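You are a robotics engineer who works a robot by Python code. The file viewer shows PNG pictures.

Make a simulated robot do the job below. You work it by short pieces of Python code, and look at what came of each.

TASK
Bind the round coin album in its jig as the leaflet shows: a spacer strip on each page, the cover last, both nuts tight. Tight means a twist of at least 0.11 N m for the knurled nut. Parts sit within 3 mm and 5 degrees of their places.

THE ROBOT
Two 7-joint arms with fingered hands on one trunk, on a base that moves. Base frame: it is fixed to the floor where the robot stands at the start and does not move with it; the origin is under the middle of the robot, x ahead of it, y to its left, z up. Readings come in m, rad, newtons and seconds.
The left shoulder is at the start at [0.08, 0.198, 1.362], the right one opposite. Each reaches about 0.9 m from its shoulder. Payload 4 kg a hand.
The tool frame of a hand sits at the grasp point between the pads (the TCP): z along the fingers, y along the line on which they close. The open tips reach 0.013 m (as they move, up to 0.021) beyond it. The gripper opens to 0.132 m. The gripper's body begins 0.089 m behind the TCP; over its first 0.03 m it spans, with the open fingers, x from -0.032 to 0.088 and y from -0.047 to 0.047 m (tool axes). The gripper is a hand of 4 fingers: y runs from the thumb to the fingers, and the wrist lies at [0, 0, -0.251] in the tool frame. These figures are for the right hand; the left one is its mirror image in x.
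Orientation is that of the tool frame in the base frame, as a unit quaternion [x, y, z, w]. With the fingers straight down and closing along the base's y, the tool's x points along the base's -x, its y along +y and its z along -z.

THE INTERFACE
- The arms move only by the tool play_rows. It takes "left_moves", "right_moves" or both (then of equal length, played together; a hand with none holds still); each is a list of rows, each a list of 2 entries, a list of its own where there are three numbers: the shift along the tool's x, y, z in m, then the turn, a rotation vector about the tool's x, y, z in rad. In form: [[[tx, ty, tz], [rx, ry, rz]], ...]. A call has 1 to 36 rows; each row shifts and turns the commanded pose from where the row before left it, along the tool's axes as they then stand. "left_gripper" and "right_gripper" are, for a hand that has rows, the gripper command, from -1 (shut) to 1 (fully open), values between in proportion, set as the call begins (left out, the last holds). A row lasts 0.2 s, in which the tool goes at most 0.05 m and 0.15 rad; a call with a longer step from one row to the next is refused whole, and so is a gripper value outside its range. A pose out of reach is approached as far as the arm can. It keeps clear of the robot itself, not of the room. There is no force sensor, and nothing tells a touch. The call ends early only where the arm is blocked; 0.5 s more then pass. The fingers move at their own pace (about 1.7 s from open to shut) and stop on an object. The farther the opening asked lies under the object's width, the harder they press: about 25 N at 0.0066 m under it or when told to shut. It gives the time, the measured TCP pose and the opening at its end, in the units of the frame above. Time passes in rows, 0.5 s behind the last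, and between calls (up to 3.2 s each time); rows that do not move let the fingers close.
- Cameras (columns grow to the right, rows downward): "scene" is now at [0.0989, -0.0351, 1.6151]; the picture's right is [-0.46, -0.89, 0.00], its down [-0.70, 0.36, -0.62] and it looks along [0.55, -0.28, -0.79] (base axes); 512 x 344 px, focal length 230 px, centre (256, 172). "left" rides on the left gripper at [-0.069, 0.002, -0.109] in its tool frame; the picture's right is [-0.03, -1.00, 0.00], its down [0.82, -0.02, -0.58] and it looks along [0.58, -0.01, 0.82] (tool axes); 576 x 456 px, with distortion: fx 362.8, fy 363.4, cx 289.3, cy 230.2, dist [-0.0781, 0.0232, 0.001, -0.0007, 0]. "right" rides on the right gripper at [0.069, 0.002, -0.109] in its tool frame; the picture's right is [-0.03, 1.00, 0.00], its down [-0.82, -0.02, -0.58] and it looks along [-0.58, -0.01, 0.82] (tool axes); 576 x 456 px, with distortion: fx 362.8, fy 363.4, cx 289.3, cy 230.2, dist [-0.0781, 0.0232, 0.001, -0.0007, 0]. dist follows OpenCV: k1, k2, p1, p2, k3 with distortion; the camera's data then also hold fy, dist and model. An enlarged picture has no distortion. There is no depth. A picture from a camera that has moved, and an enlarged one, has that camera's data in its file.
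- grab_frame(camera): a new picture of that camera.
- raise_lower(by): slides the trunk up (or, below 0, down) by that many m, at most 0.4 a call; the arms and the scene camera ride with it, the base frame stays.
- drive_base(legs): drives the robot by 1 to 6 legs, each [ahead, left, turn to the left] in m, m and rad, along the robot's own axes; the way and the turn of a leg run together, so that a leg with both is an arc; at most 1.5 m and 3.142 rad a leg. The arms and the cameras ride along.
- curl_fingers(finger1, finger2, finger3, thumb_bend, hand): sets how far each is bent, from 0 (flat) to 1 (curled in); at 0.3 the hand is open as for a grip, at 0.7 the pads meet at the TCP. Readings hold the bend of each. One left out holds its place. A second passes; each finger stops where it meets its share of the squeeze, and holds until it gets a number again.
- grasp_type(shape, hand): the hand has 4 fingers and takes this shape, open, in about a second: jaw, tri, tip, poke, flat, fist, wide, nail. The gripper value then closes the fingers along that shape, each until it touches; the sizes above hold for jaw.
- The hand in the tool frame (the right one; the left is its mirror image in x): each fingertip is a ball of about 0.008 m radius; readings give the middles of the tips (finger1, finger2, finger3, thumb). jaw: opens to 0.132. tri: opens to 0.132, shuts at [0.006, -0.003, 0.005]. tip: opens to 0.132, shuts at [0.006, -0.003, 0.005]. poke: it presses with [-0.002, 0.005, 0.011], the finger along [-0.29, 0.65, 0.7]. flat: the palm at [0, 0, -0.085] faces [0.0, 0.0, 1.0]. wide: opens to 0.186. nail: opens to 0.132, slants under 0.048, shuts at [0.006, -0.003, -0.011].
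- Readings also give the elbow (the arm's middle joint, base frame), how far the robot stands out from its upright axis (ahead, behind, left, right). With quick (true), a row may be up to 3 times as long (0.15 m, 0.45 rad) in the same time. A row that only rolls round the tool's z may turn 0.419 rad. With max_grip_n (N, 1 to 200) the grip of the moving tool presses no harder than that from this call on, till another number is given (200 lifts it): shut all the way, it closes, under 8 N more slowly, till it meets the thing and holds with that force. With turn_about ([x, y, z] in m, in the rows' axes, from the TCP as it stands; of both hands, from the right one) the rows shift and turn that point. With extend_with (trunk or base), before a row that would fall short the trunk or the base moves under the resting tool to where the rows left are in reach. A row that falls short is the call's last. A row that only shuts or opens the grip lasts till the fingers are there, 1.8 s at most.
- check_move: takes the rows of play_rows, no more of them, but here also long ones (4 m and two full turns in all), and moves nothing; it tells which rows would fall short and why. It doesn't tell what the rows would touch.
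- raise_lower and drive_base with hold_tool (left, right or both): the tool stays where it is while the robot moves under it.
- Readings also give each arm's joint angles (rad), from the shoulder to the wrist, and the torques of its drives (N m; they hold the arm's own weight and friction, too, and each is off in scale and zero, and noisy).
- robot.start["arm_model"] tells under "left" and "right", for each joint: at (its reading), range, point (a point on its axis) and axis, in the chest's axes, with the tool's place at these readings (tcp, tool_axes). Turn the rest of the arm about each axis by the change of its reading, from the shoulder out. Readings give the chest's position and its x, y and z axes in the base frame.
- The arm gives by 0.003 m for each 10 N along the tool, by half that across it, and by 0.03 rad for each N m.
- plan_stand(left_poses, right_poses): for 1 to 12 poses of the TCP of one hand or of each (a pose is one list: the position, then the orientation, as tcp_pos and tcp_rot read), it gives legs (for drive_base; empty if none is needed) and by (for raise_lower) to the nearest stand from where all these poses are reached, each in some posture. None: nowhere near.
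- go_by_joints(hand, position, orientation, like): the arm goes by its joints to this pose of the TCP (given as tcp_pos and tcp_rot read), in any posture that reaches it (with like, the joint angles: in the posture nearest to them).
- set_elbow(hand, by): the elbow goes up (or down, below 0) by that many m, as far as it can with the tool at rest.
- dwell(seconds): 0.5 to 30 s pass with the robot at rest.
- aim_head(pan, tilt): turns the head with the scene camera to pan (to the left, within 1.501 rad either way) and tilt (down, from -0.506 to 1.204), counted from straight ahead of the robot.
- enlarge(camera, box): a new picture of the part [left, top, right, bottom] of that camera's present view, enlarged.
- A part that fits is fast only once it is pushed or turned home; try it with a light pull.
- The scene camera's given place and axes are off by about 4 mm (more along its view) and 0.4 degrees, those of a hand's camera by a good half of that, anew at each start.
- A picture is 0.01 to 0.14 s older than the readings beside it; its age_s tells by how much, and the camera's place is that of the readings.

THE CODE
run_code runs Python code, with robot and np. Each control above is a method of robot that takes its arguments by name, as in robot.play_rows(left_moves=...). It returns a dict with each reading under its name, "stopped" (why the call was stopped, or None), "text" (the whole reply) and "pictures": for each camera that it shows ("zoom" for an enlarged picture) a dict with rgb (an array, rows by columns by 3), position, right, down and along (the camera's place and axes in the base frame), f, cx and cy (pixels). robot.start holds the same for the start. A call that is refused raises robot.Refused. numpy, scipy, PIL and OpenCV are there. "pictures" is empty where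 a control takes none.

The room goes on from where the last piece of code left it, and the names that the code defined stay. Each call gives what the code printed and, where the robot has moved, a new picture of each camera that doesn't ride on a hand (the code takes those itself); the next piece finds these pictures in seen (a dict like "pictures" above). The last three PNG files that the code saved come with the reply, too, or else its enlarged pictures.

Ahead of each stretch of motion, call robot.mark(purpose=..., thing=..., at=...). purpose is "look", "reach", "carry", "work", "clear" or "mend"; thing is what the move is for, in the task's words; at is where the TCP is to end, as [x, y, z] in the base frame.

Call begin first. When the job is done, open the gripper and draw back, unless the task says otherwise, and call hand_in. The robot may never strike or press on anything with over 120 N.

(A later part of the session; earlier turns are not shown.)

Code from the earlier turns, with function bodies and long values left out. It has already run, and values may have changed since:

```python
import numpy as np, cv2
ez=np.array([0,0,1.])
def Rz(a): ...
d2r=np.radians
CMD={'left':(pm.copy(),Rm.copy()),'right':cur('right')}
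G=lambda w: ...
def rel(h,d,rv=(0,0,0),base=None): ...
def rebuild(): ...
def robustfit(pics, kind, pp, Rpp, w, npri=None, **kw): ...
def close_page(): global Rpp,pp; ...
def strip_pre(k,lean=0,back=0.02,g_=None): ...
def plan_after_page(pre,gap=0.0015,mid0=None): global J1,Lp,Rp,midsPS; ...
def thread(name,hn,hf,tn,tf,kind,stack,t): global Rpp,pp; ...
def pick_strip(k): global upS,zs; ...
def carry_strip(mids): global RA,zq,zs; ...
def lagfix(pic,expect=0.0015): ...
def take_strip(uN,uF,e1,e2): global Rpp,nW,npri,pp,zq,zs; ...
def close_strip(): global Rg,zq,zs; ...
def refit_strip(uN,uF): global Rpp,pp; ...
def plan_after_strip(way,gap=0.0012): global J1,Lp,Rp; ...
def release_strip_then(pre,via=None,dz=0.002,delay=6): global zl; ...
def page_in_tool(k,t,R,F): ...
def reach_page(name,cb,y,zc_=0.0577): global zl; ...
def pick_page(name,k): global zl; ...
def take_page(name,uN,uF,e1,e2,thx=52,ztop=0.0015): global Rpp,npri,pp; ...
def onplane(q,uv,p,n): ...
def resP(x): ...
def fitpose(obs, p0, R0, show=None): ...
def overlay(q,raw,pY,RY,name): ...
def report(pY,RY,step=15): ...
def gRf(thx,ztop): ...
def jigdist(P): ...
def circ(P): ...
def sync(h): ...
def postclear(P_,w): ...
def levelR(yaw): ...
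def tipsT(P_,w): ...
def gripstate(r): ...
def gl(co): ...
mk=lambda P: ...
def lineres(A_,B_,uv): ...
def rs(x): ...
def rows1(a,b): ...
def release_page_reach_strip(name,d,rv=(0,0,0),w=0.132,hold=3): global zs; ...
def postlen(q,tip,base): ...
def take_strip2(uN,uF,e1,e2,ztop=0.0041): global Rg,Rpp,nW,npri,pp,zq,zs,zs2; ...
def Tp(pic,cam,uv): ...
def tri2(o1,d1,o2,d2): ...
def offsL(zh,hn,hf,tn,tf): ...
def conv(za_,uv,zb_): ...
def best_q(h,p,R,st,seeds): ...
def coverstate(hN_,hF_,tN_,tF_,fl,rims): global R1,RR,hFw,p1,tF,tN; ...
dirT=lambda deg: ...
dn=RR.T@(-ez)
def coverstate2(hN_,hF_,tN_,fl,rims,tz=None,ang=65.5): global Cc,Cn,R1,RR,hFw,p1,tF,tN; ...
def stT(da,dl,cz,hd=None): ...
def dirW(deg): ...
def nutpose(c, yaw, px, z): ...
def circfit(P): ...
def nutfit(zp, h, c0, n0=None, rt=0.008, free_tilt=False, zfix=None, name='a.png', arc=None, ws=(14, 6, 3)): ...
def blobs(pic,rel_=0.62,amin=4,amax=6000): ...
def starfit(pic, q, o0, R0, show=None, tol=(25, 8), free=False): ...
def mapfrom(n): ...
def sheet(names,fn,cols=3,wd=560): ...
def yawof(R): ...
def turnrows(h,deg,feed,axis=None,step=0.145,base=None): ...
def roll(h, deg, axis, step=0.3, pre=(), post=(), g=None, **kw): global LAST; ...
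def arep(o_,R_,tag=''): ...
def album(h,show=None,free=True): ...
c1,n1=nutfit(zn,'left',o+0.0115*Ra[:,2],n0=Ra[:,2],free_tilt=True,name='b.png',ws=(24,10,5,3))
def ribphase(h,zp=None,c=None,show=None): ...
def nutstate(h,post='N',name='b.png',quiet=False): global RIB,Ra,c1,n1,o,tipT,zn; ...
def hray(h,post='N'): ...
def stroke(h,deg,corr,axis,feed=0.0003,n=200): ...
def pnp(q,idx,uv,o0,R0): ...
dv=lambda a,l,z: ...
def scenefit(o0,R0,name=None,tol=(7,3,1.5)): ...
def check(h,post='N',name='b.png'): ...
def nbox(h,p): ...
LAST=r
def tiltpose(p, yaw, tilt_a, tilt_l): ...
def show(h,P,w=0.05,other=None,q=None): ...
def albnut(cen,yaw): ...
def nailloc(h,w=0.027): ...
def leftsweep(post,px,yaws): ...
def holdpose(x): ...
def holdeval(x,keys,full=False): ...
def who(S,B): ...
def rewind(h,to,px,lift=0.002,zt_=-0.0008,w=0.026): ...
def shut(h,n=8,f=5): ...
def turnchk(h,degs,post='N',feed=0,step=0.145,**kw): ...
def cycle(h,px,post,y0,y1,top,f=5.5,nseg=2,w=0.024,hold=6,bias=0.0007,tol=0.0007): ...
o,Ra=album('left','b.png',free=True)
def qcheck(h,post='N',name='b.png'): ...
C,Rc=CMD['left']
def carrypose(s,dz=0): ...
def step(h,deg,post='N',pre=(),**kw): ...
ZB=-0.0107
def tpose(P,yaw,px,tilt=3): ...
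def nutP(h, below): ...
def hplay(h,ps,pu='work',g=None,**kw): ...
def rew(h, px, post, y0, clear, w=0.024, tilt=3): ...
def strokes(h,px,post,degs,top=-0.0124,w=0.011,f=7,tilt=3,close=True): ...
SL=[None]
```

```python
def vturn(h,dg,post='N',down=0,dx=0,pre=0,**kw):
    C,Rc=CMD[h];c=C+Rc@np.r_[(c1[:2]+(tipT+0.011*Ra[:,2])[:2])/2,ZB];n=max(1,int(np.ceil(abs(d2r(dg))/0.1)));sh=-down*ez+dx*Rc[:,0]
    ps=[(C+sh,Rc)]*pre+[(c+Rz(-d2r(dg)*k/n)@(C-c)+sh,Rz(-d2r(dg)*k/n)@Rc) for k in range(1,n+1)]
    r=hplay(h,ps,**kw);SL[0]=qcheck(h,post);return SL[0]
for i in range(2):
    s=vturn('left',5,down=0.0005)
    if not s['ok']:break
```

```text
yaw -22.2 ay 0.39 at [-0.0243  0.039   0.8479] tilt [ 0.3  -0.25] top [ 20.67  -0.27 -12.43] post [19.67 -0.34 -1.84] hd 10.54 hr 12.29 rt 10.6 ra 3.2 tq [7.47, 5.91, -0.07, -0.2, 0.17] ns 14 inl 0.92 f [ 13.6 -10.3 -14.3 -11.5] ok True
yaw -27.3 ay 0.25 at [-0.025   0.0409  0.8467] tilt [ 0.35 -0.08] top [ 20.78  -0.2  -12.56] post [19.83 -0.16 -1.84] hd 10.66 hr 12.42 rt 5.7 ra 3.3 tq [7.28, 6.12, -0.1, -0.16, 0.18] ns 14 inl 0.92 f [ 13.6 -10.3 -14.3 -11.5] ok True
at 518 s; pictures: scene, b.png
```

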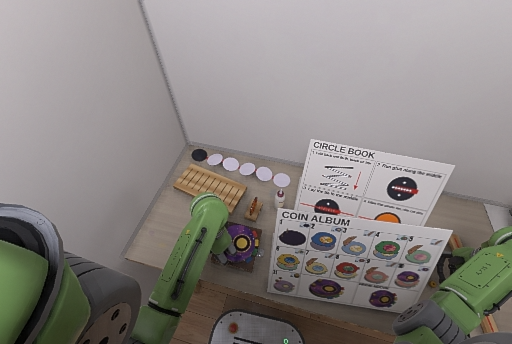

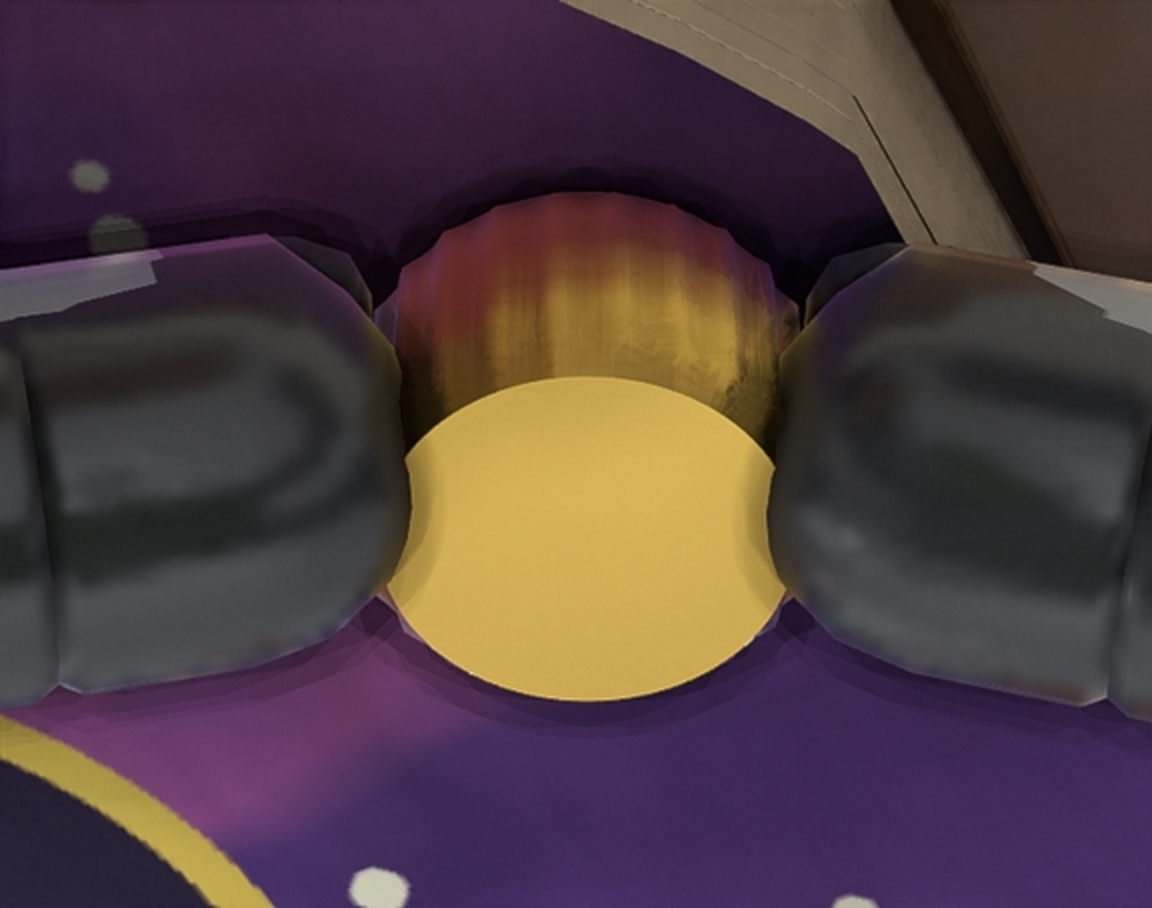

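```python
SL[0]=rew('left',0.0188,'N',2,-0.0013,w=0.0205)
```

```text
yaw 2.0 ay 2.31 at [-0.0243  0.0392  0.8478] tilt [ 0.25 -0.29] top [ 18.51  -0.23 -12.49] post [17.98 -0.45 -1.54] hd 10.91 hr 12.28 rt 3.0 ra 3.3 tq [7.63, 6.29, 0.06, -0.04, 0.1] ns 9 inl 1.0 f [ 17.8 -10.5 -17.8 -10.5] ok True
at 519 s; pictures: scene, b.png
```

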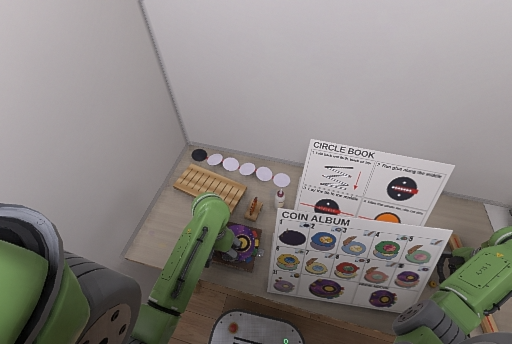

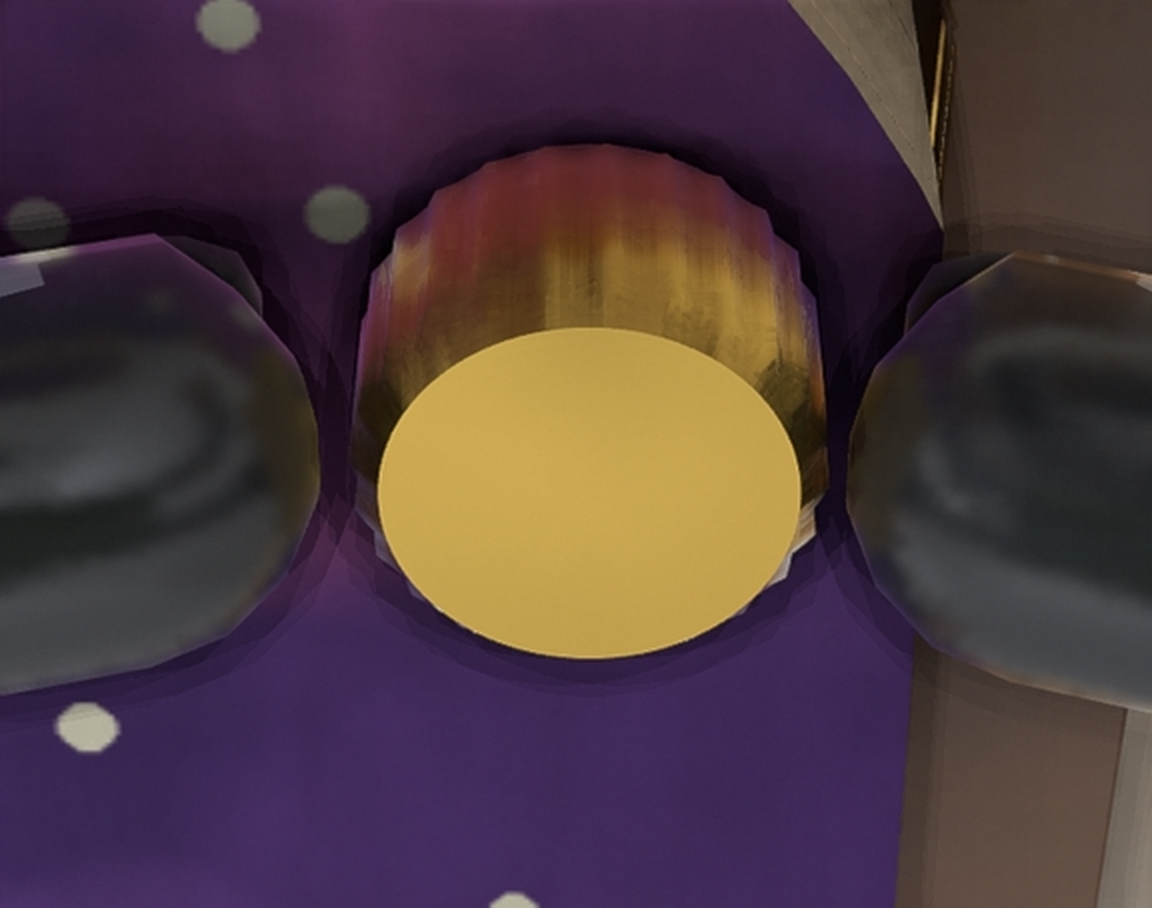

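```python
r=hplay('left',[CMD['left']]*4,'reach',G(0.011),max_grip_n=7);s=qcheck('left')
assert s['ok'] and abs(s['top'][0]-18.5)<1.2
r=hplay('left',[(CMD['left'][0]-z*ez,CMD['left'][1]) for z in (0.0008,0.0016)]);s=qcheck('left')
assert s['ok'] and abs(s['top'][0]-18.5)<1.2
s=vturn('left',5,pre=3,g=G(0.008),max_grip_n=12)
```

```text
yaw 1.7 ay 0.99 at [-0.0255  0.0392  0.847 ] tilt [ 0.21 -0.02] top [ 18.59  -0.1  -11.19] post [17.94 -0.39 -0.39] hd 10.76 hr 12.22 rt 4.2 ra 3.4 tq [6.88, 5.87, -0.07, -0.15, 0.19] ns 9 inl 0.99 f [ 15.6  -8.6 -14.9  -9.2] ok True
yaw 1.7 ay 1.33 at [-0.0241  0.0395  0.8472] tilt [ 0.19 -0.04] top [ 18.63  -0.09 -12.8 ] post [17.97 -0.37 -2.03] hd 10.73 hr 12.18 rt 3.7 ra 3.3 tq [6.86, 5.77, 0.29, 0.04, 0.21] ns 8 inl 0.99 f [ 14.9 -10.9 -15.5 -10.7] ok True
yaw -3.0 ay 1.78 at [-0.0251  0.0394  0.8469] tilt [0.3  0.05] top [ 18.37   0.16 -13.07] post [18.35 -0.24 -2.23] hd 10.84 hr 11.44 rt 4.9 ra 9.7 tq [6.59, 5.42, 0.27, 0.07, 0.15] ns 7 inl 0.95 f [ 14.4 -10.5 -13.6  -9.2] ok True
at 524 s; pictures: scene, b.png
```

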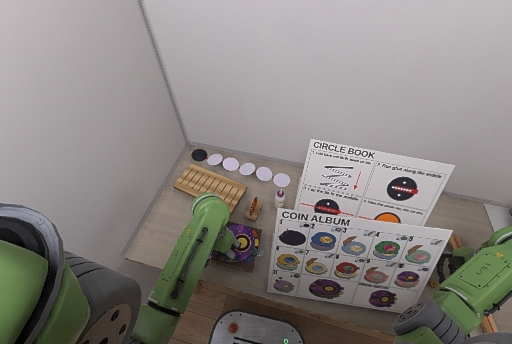

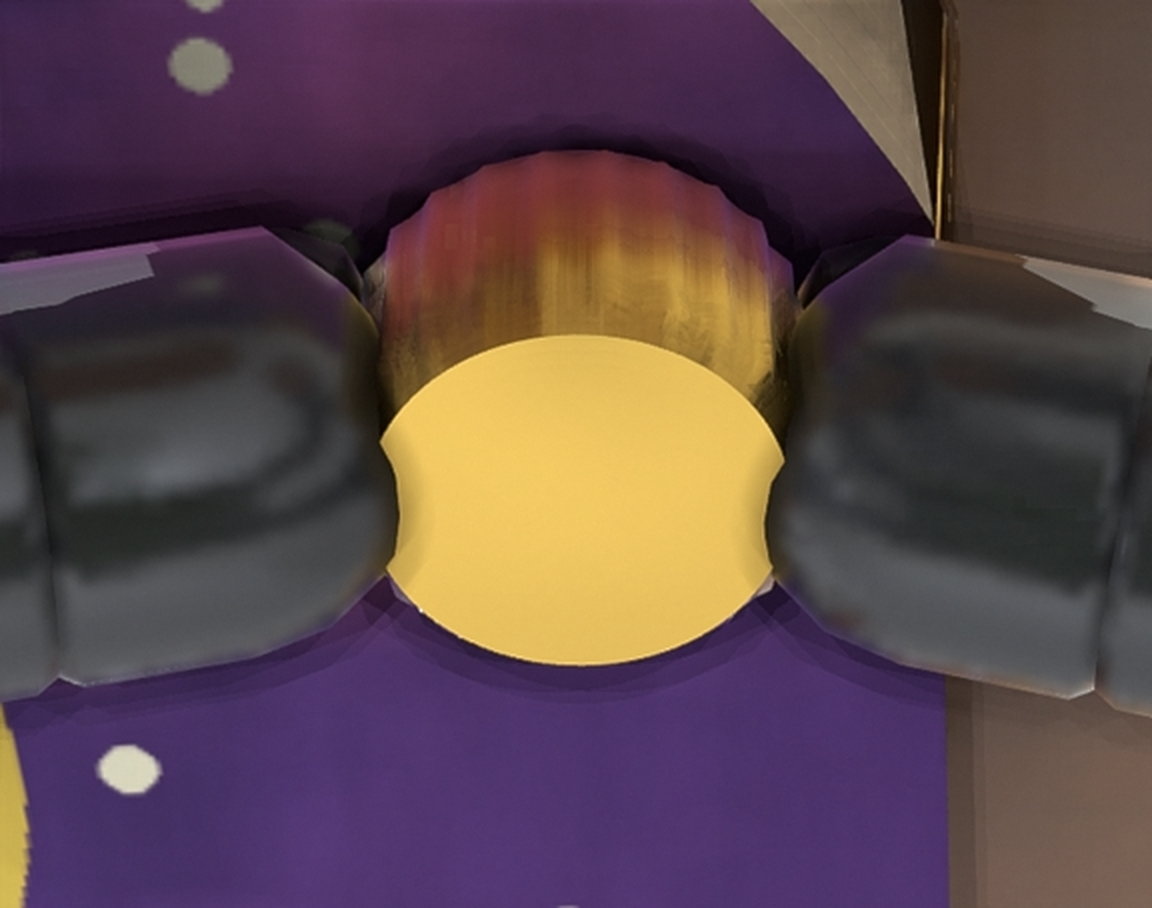

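```python
def steps(h,post,degs,**kw):
    s0=SL[0]
    for dg in degs:
        s=vturn(h,dg,post,**kw);adv=(s['ra']-s0['ra']+3.5)%15-3.5;print('   nut advanced',round(adv,1),'of',dg)
        if not s['ok'] or abs((s['top'][0]+s['post'][0])/2-abs(s['top'][0])/s['top'][0]*18.4)>2.2 or np.abs(s['tilt']).max()>1.3 or abs(s['ay'])>3.6:print('CHANGE');return 'bad'
        if adv<0.4*dg:return 'stuck'
        s0=s
    return 'free'
SL[0]=s;print(steps('left','N',[8,8,8]))
```

```text
yaw -10.9 ay 1.87 at [-0.0248  0.0412  0.847 ] tilt [ 0.18 -0.1 ] top [ 19.23  -0.04 -13.11] post [18.78 -0.56 -2.41] hd 10.68 hr 11.8 rt 5.7 ra 3.5 tq [7.29, 6.3, -0.07, -0.12, 0.25] ns 10 inl 0.91 f [ 14.4 -10.5 -13.6  -9.2] ok True
   nut advanced 8.8 of 8
yaw -19.2 ay 1.3 at [-0.0236  0.0396  0.8469] tilt [ 0.39 -0.26] top [ 18.4   -0.56 -12.87] post [17.91 -1.03 -2.29] hd 10.54 hr 11.7 rt 3.9 ra 9.4 tq [7.38, 6.22, 0.16, -0.09, 0.12] ns 13 inl 0.9 f [ 13.1 -11.4 -13.6  -9.2] ok True
   nut advanced 5.9 of 8
yaw -27.2 ay 1.67 at [-0.0242  0.0389  0.847 ] tilt [ 0.39 -0.09] top [ 18.93  -0.44 -12.81] post [18.37 -0.81 -1.8 ] hd 10.97 hr 12.22 rt 5.1 ra 3.9 tq [6.43, 5.53, 0.08, 0.05, 0.21] ns 12 inl 0.93 f [ 13.4 -10.6 -13.6  -9.2] ok True
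   nut advanced 9.5 of 8
free
at 528 s; pictures: scene, b.png
```

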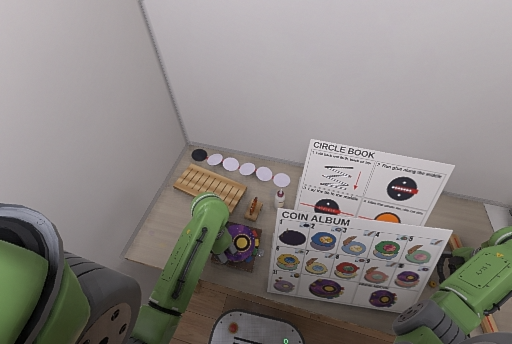

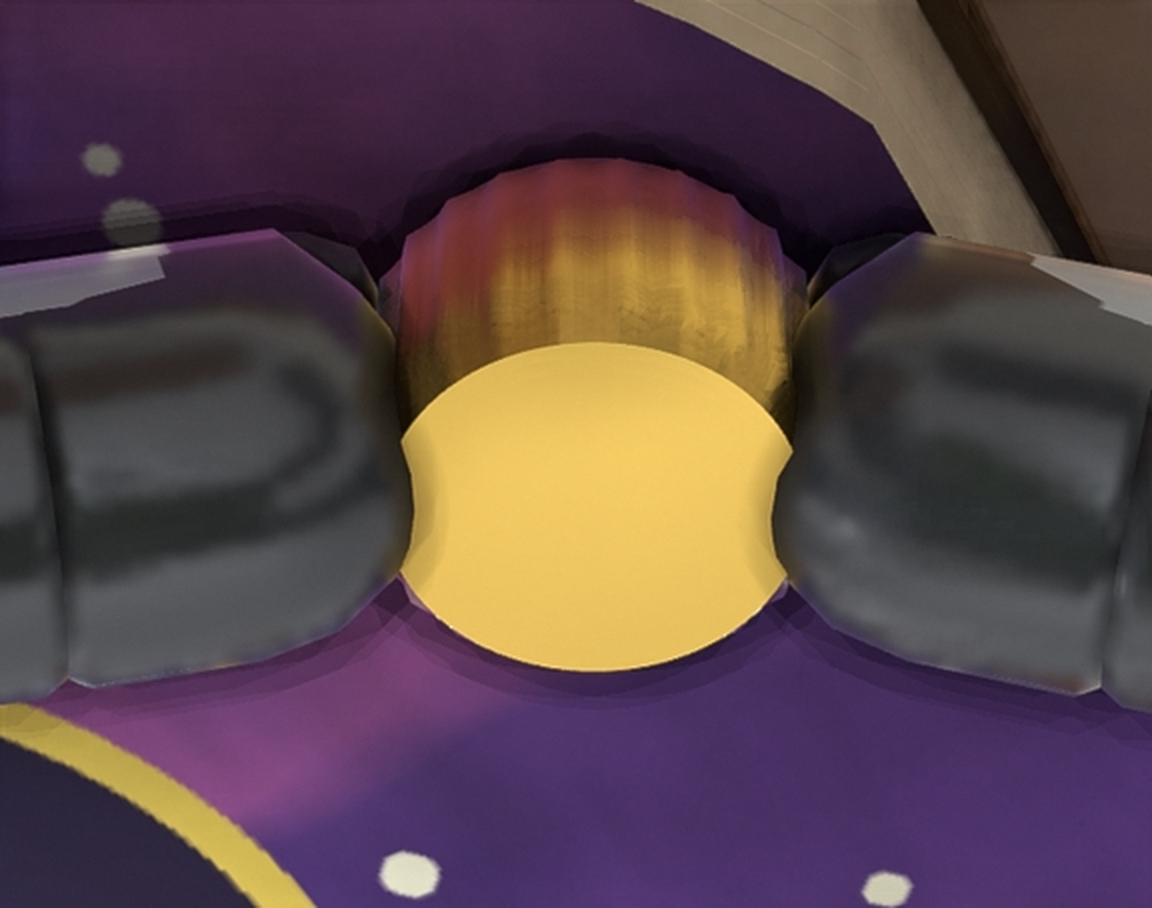

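```python
s0=SL[0];s=vturn('left',22.5);print('slip',round((s0['rt']-s['rt']+3)%15-3,1))
if s['ok'] and abs(s['top'][0]-s0['top'][0])<1.3:print(steps('left','N',[8]))
```

```text
yaw -49.8 ay 1.18 at [-0.0233  0.0385  0.8472] tilt [ 0.5 -0.2] top [ 19.21  -0.51 -13.29] post [18.71 -0.87 -2.5 ] hd 10.76 hr 11.89 rt 3.0 ra 9.0 tq [6.54, 5.23, 0.08, -0.1, 0.21] ns 12 inl 0.99 f [ 13.4 -10.6 -15.2 -10.3] ok True
slip 2.1
yaw -57.3 ay 1.22 at [-0.0245  0.0394  0.8473] tilt [ 0.18 -0.04] top [ 19.52  -0.13 -12.94] post [18.74 -0.44 -2.13] hd 10.77 hr 12.28 rt 5.0 ra 3.5 tq [7.27, 6.26, -0.15, -0.3, 0.18] ns 12 inl 0.91 f [ 14.1 -10.4 -14.9  -9.5] ok True
   nut advanced 9.5 of 8
free
at 530 s; pictures: scene, b.png
```

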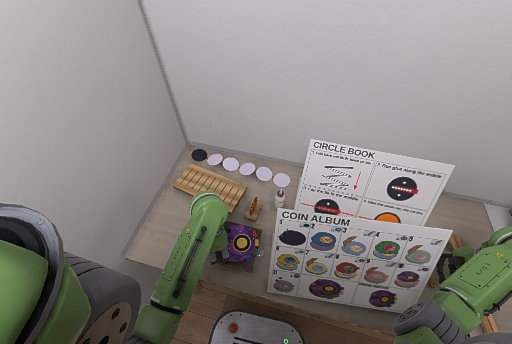

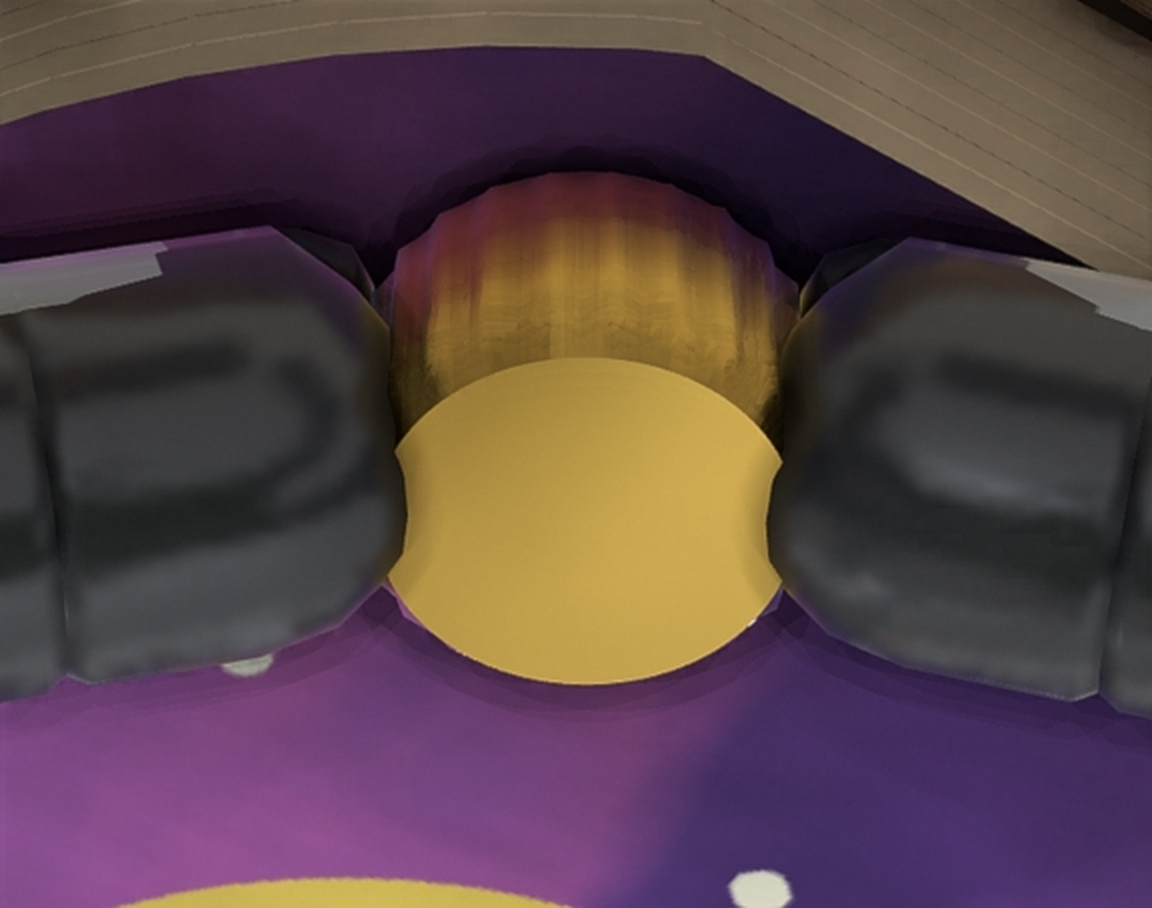

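```python
SL[0]=s=rew('left',0.0185,'N',3,-0.0013,w=0.0205)
assert s['ok'] and abs(s['top'][0]-18.7)<1.2 and s['post'][2]>-2.3
r=hplay('left',[CMD['left']]*4,'reach',G(0.011),max_grip_n=7);s=qcheck('left')
assert s['ok'] and abs(s['top'][0]-18.7)<1.3
dn=max(0.0005,(s['post'][2]+2.0)*1e-3);C,Rc=CMD['left']
r=hplay('left',[(C-dn*ez,Rc)]*2);s=qcheck('left')
assert s['ok'] and abs(s['top'][0]-18.7)<1.3
s=vturn('left',4,pre=2,g=G(0.006),max_grip_n=200)
```

```text
yaw 3.1 ay 1.37 at [-0.0226  0.0393  0.8462] tilt [ 0.23 -0.15] top [ 20.19   0.12 -13.37] post [20.33  0.01 -2.51] hd 10.85 hr 11.35 rt 7.1 ra 5.3 tq [7.23, 6.37, -0.06, -0.19, 0.16] ns 8 inl 0.98 f [ 17.4 -10.4 -17.7 -10.8] ok True
Traceback (most recent call last):
  File "code362", line 2, in <module>
    assert s['ok'] and abs(s['top'][0]-18.7)<1.2 and s['post'][2]>-2.3
           ^^^^^^^^^^^^^^^^^^^^^^^^^^^^^^^^^^^^^^^^^^^^^^^^^^^^^^^^^^^
AssertionError
at 533 s; pictures: scene, b.png
```

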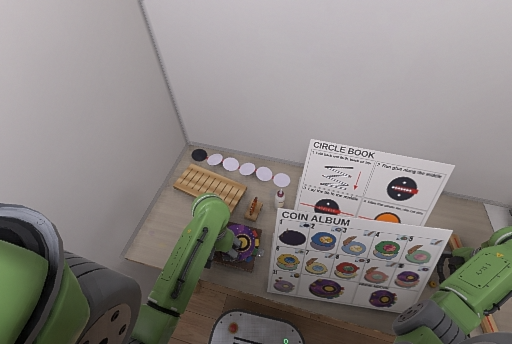

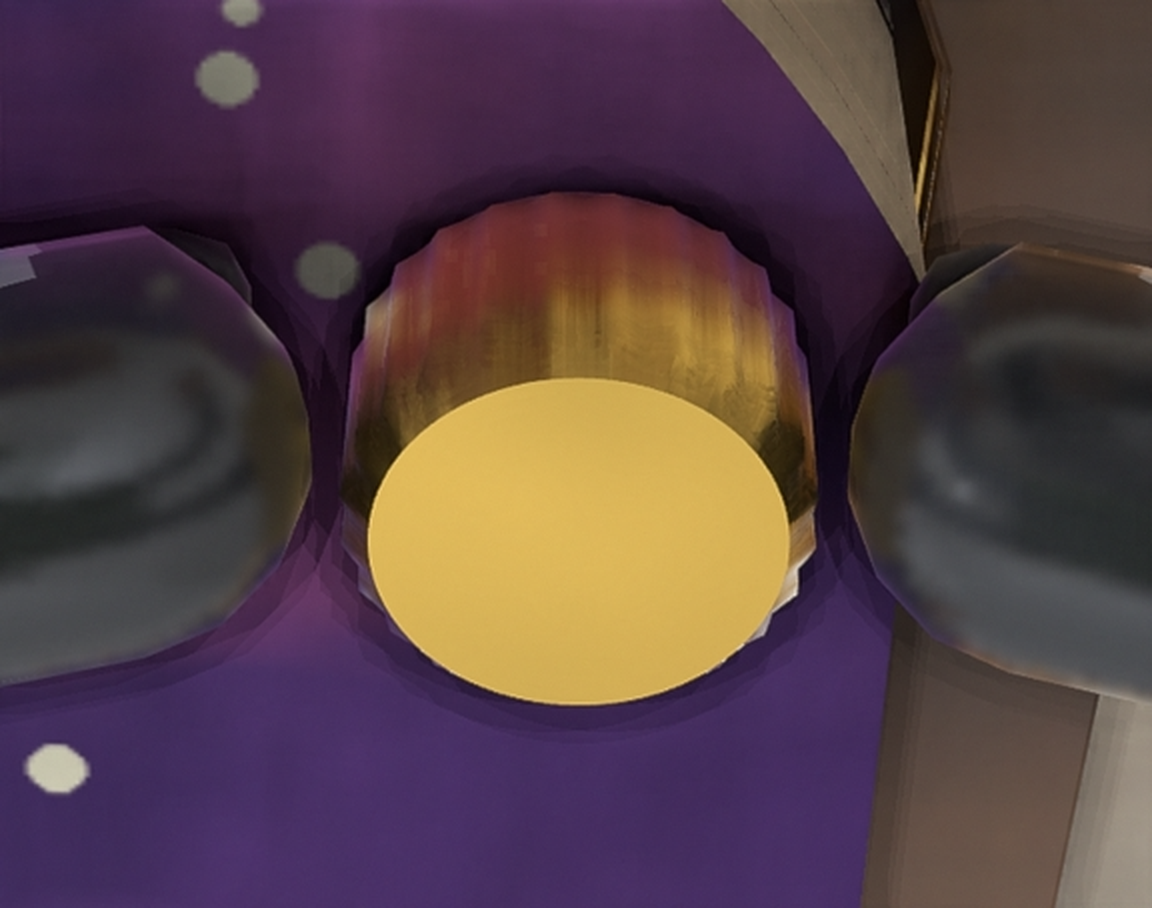

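```python
hplay('left',[rel('left',[0.0011,0,-0.0009])],'reach');s=qcheck('left')
assert s['ok'] and abs(s['top'][0]-18.7)<1.2 and s['post'][2]>-2.3
r=hplay('left',[CMD['left']]*4,'reach',G(0.011),max_grip_n=7);s=qcheck('left')
assert s['ok'] and abs(s['top'][0]-18.7)<1.3
dn=max(0.0005,(s['post'][2]+2.0)*1e-3);C,Rc=CMD['left']
r=hplay('left',[(C-dn*ez,Rc)]*2);s=qcheck('left')
assert s['ok'] and abs(s['top'][0]-18.7)<1.3
s=vturn('left',4,pre=2,g=G(0.006),max_grip_n=200)
```

```text
yaw 3.0 ay 1.37 at [-0.0235  0.0381  0.8464] tilt [ 0.12 -0.16] top [ 19.43  -0.97 -12.68] post [19.47 -0.99 -1.95] hd 10.72 hr 11.39 rt 7.1 ra 5.4 tq [7.65, 6.31, 0.08, -0.25, 0.2] ns 8 inl 0.99 f [ 17.4 -10.4 -17.7 -10.8] ok True
yaw 3.1 ay 1.68 at [-0.024   0.0385  0.8464] tilt [ 0.19 -0.22] top [ 18.92  -0.48 -12.57] post [18.97 -0.78 -1.77] hd 10.8 hr 11.44 rt 1.4 ra 14.9 tq [7.74, 6.37, 0.42, 0.13, 0.2] ns 9 inl 0.91 f [ 13.8 -10.  -13.8 -10.3] ok True
yaw 3.1 ay 1.54 at [-0.0237  0.0388  0.8466] tilt [ 0.15 -0.14] top [ 18.82   0.02 -13.05] post [18.9  -0.3  -2.19] hd 10.85 hr 11.46 rt 1.7 ra 0.1 tq [7.71, 7.12, 0.34, 0.27, 0.2] ns 9 inl 0.93 f [ 14.4 -10.9 -14.6 -11.1] ok True
yaw -1.2 ay 1.75 at [-0.0249  0.0395  0.8454] tilt [ 0.05 -0.21] top [ 17.38  -0.73 -11.86] post [17.31 -1.16 -0.92] hd 10.93 hr 11.65 rt 8.1 ra 11.0 tq [6.73, 5.91, 0.43, -0.23, 0.13] ns 9 inl 0.87 f [ 13.1 -10.  -14.1 -10.6] ok True
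at 537 s; pictures: scene, b.png
```

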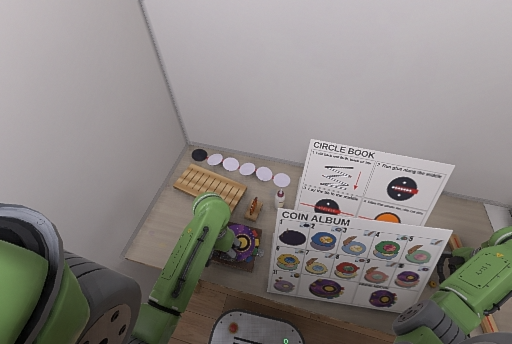

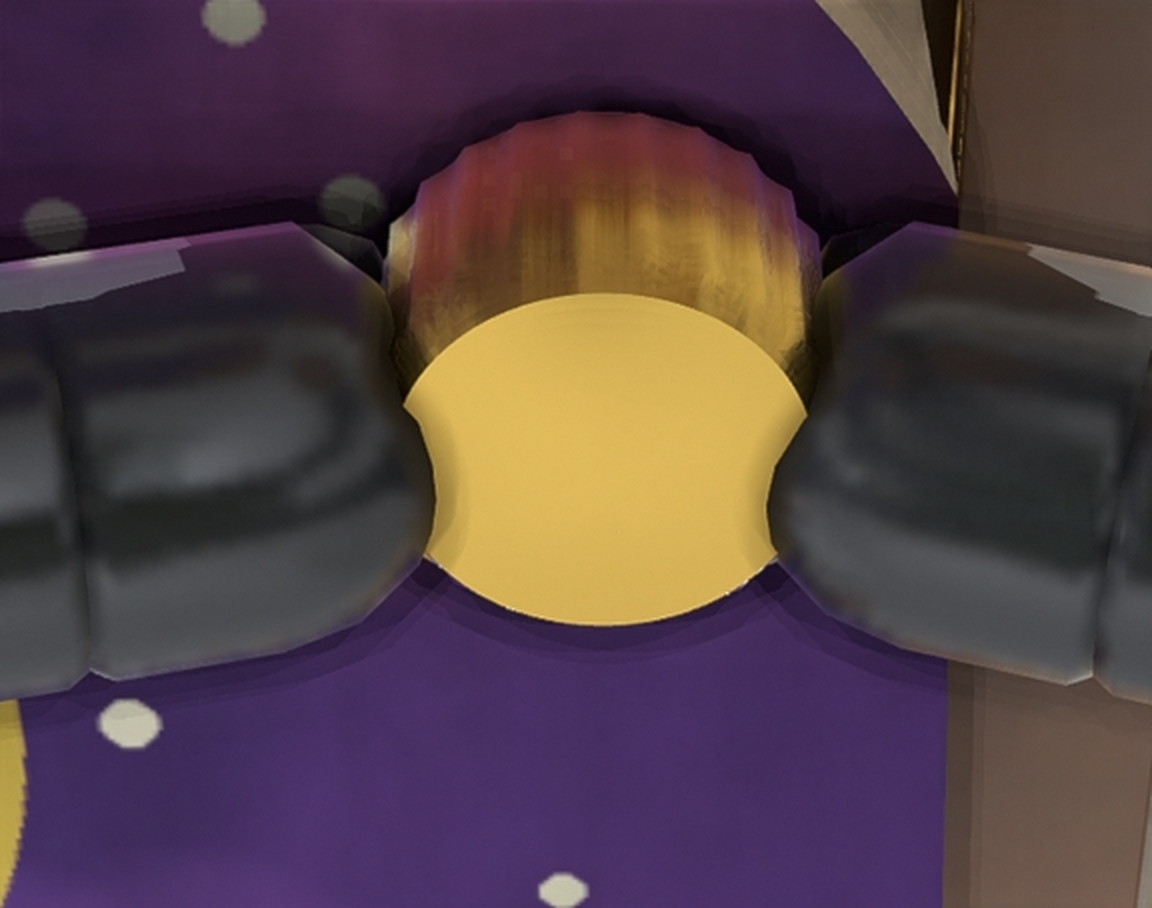

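```python
s=SL[0]=vturn('left',11,down=0.0008,dx=-0.0005,pre=1,g=G(0.0065),max_grip_n=12)
if s['ok'] and abs(s['top'][0]-18.4)<2:print(steps('left','N',[11,11,11,11]))
```

```text
yaw -12.1 ay 2.17 at [-0.0253  0.039   0.8472] tilt [ 0.36 -0.2 ] top [ 17.73  -0.29 -13.05] post [17.32 -0.86 -2.23] hd 10.79 hr 11.93 rt 7.3 ra 6.6 tq [6.34, 5.39, 0.29, -0.08, 0.21] ns 10 inl 0.91 f [ 13.1 -10.  -14.1 -10.6] ok True
yaw -23.0 ay 2.55 at [-0.0249  0.0404  0.8457] tilt [0.39 0.17] top [ 18.61  -0.68 -12.84] post [18.58 -1.01 -1.97] hd 10.85 hr 11.52 rt 5.6 ra 1.1 tq [6.92, 5.95, 0.32, 0.1, 0.21] ns 12 inl 0.92 f [ 13.1 -10.  -14.1 -10.6] ok True
   nut advanced 9.5 of 11
yaw -34.2 ay 2.53 at [-0.0248  0.0388  0.8482] tilt [0.48 0.34] top [ 18.76  -0.57 -13.03] post [18.35 -0.97 -2.28] hd 10.71 hr 11.82 rt 4.3 ra 11.1 tq [6.72, 5.52, 0.44, 0.06, 0.18] ns 10 inl 0.97 f [ 13.7  -9.9 -14.1 -10.6] ok True
   nut advanced 10.0 of 11
yaw -45.3 ay 2.11 at [-0.024   0.0393  0.8477] tilt [ 0.33 -0.11] top [ 18.13  -0.01 -12.7 ] post [17.76 -0.37 -1.97] hd 10.7 hr 11.71 rt 3.9 ra 6.3 tq [6.71, 5.86, -0.01, -0.27, 0.21] ns 9 inl 0.9 f [ 13.7  -9.9 -14.1 -10.6] ok True
   nut advanced 10.2 of 11
yaw -56.3 ay 2.6 at [-0.0254  0.0398  0.8455] tilt [0.24 0.13] top [ 18.58  -0.18 -12.56] post [17.79 -0.84 -1.98] hd 10.54 hr 12.06 rt 10.4 ra 9.3 tq [6.47, 5.57, 0.17, -0.05, 0.19] ns 12 inl 0.95 f [ 13.7  -9.9 -14.1 -10.6] ok True
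   nut advanced 3.0 of 11
stuck
at 543 s; pictures: scene, b.png
```

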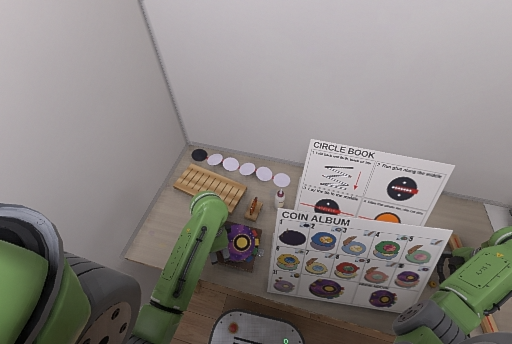

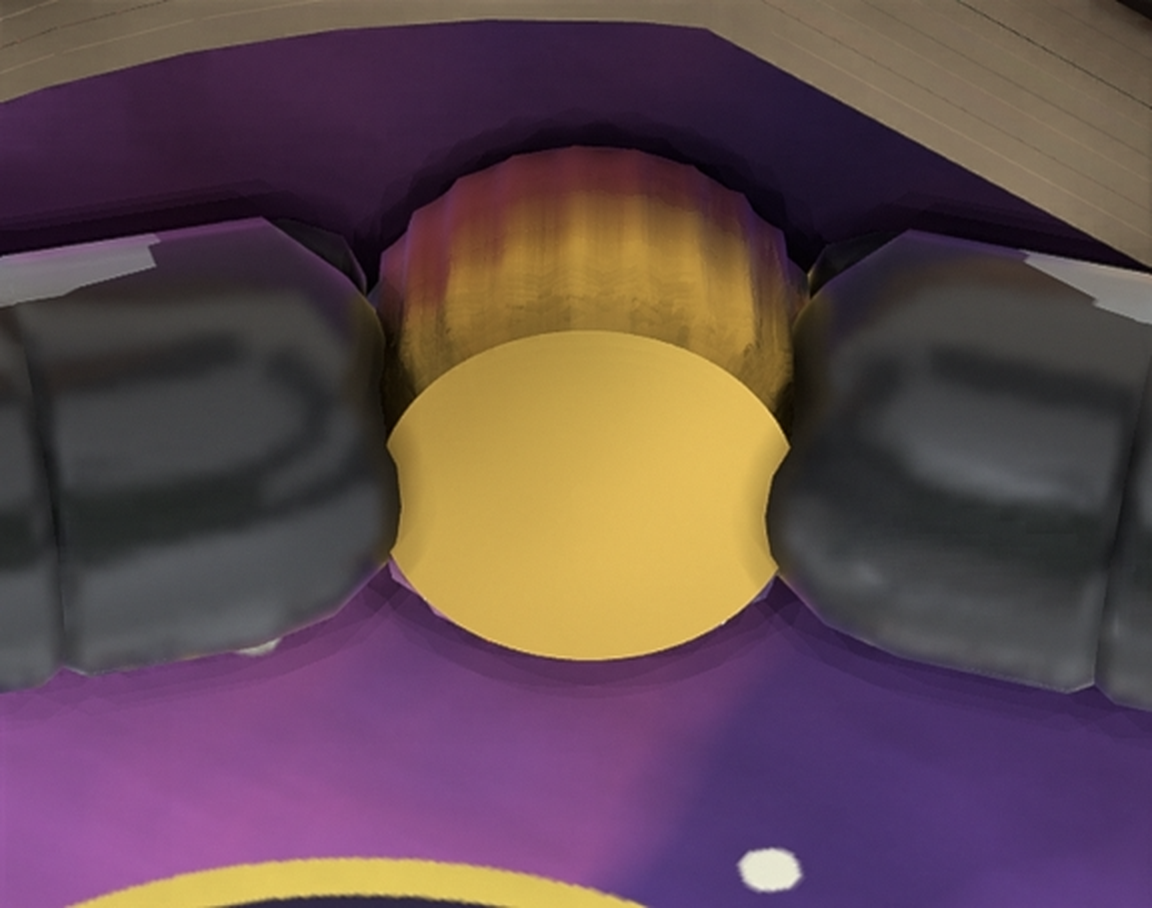

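```python
def regrip(h,px,post,y0,w=0.0205,clear=-0.0011):
    sg=np.sign(px);s=rew(h,px-sg*0.0003,post,y0,clear,w=w)
    for k in range(2):
        mx=(s['top'][0]+s['post'][0])/2*1e-3;ex=mx-px;ez_=s['post'][2]*1e-3-(clear-0.0005)
        if not s['ok']:return None
        if abs(ex)<0.0009 and abs(ez_)<0.00065:break
        hplay(h,[rel(h,[0.7*ex if abs(ex)>0.0005 else 0,0,0.8*ez_])],'reach');s=qcheck(h,post)
    hplay(h,[CMD[h]]*4,'reach',G(0.011),max_grip_n=7);s=SL[0]=qcheck(h,post)
    return s if s['ok'] and abs(s['top'][0]*1e-3-px)<0.0015 else None
s=regrip('left',0.019,'N',3)
assert s
dn=max(0.0008,(s['post'][2]+2.3)*1e-3);C,Rc=CMD['left']
r=hplay('left',[(C-dn*ez,Rc)]*3,'work',G(0.0065),max_grip_n=12);s=SL[0]=qcheck('left')
```

```text
yaw 2.9 ay 2.52 at [-0.0234  0.0385  0.8458] tilt [ 0.1 -0.1] top [ 19.89   0.22 -12.35] post [19.92  0.29 -1.59] hd 10.75 hr 11.37 rt 12.1 ra 11.7 tq [7.33, 6.13, 0.08, -0.2, 0.19] ns 8 inl 0.99 f [ 18.8 -11.  -17.6 -10. ] ok True
yaw 2.9 ay 2.63 at [-0.0236  0.0386  0.846 ] tilt [ 0.02 -0.13] top [ 19.61   0.23 -12.65] post [19.66  0.29 -1.88] hd 10.75 hr 11.37 rt 12.0 ra 11.7 tq [7.2, 6.83, 0.01, -0.16, 0.17] ns 8 inl 1.0 f [ 18.8 -11.  -17.6 -10. ] ok True
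yaw 2.8 ay 2.74 at [-0.023   0.0384  0.8469] tilt [ 0.13 -0.07] top [ 19.01   0.19 -11.87] post [19.18  0.31 -0.95] hd 10.92 hr 11.35 rt 11.9 ra 11.8 tq [7.23, 6.11, -0.25, 0.02, 0.17] ns 7 inl 1.0 f [ 15.   -9.7 -15.3  -9.8] ok True
yaw 2.9 ay 2.72 at [-0.0233  0.0389  0.8457] tilt [0.06 0.3 ] top [ 19.21  -0.46 -12.5 ] post [19.04 -1.09 -1.91] hd 10.57 hr 11.38 rt 12.0 ra 11.8 tq [7.08, 5.27, 0.19, 0.18, 0.23] ns 8 inl 0.94 f [ 13.9  -9.7 -15.3  -9.8] ok True
at 549 s; pictures: scene, b.png
```

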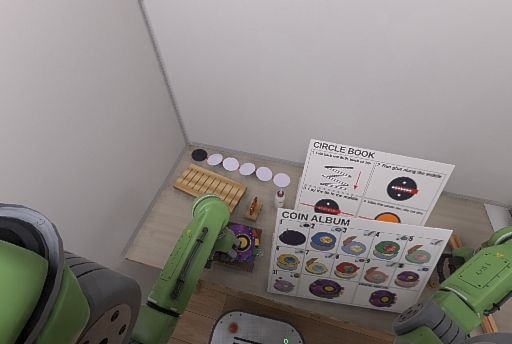

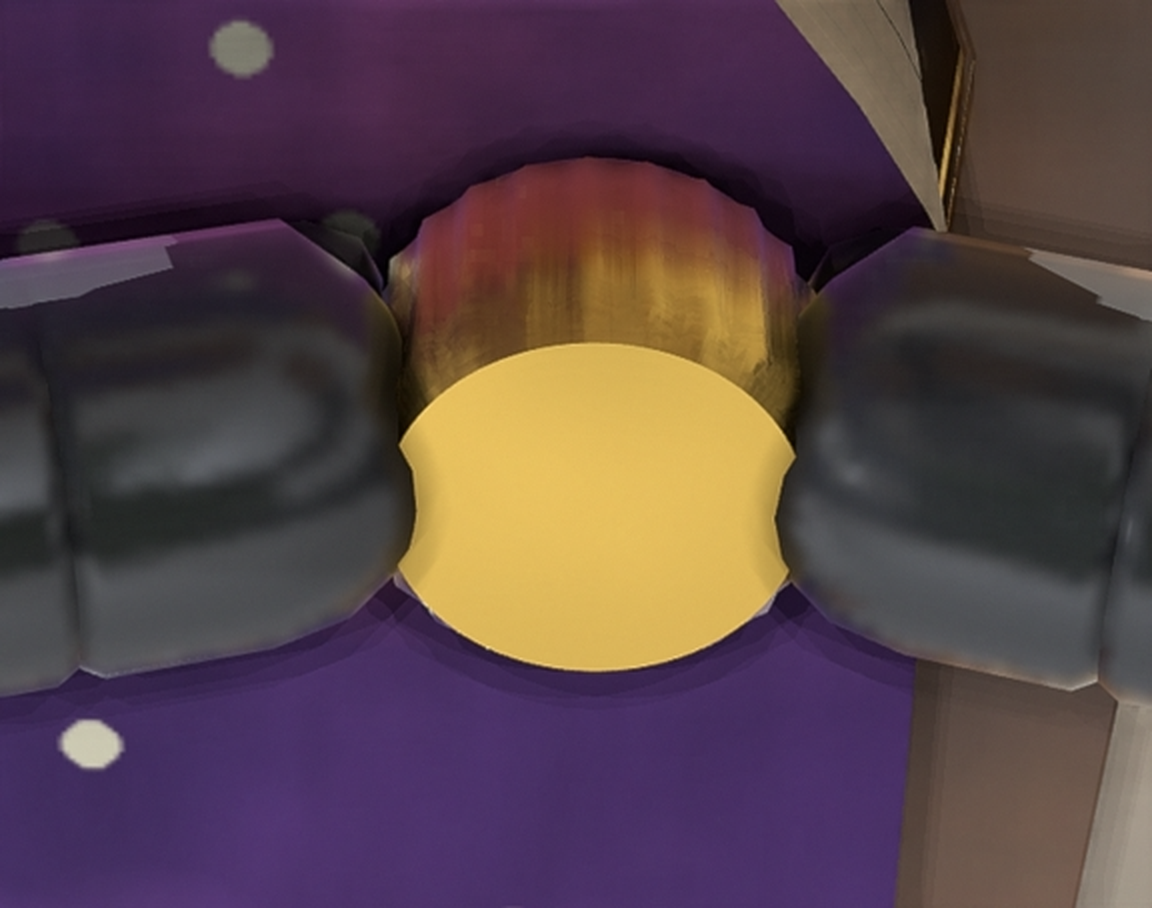

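```python
import inspect
s0=SL[0]
s=vturn('left',5,'N',down=0.0006,pre=2,g=G(0.006),max_grip_n=200)
print('adv',(s['ra']-s0['ra']+3.5)%15-3.5)
```

```text
yaw -2.0 ay 2.75 at [-0.0244  0.038   0.8478] tilt [0.2  0.23] top [ 17.97  -0.33 -12.85] post [18.11 -0.62 -2.42] hd 10.43 hr 10.77 rt 7.8 ra 12.5 tq [5.89, 5.29, 0.2, -0.28, 0.23] ns 7 inl 0.96 f [ 13.9  -9.7 -14.4  -9.9] ok True
adv 0.6999999999999993
at 551 s; pictures: scene, b.png
```

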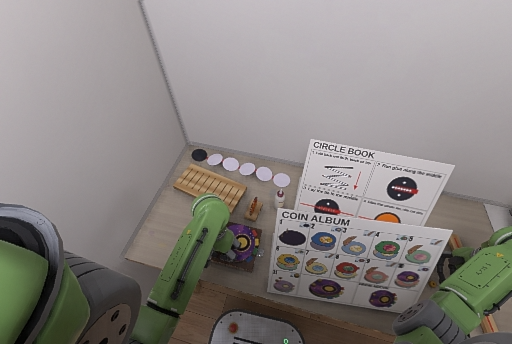

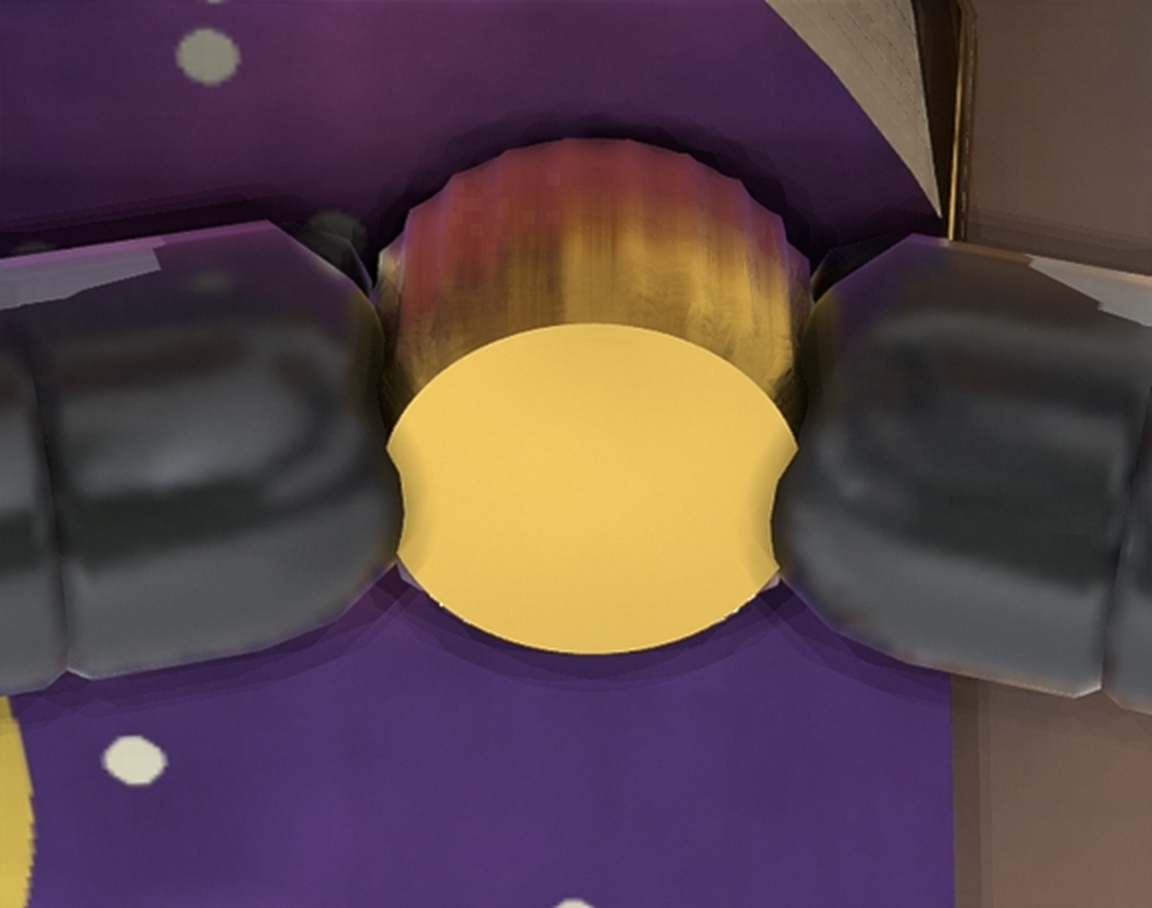

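```python
print(steps('left','N',[11]))
print(LAST['left_opening'] if 'left_opening' in LAST else [k for k in LAST.keys()])
```

```text
yaw -12.8 ay 2.82 at [-0.0245  0.0385  0.8479] tilt [0.22 0.05] top [ 19.11   0.02 -13.15] post [18.59 -0.36 -2.71] hd 10.41 hr 11.6 rt 5.4 ra 6.1 tq [6.37, 4.76, 0.03, 0.04, 0.17] ns 11 inl 0.97 f [ 13.9  -9.7 -14.4  -9.9] ok True
   nut advanced 8.6 of 11
free
['stopped', 'text', 'time', 'left_tcp_pos', 'left_tcp_rot', 'left_grip_width', 'left_shape', 'left_bend', 'left_fingertips', 'left_joint angles', 'left_joint torques', 'left_elbow', 'right_tcp_pos', 'right_tcp_rot', 'right_grip_width', 'right_shape', 'right_bend', 'right_fingertips', 'right_joint angles', 'right_joint torques', 'right_elbow', "left joints allow a turn about the tool's z of", 'trunk travel left (down, up)', 'robot x, y, heading', 'stands out', 'chest position', 'chest axes', 'head pan, tilt', 'pictures']
at 552 s; pictures: scene, b.png
```

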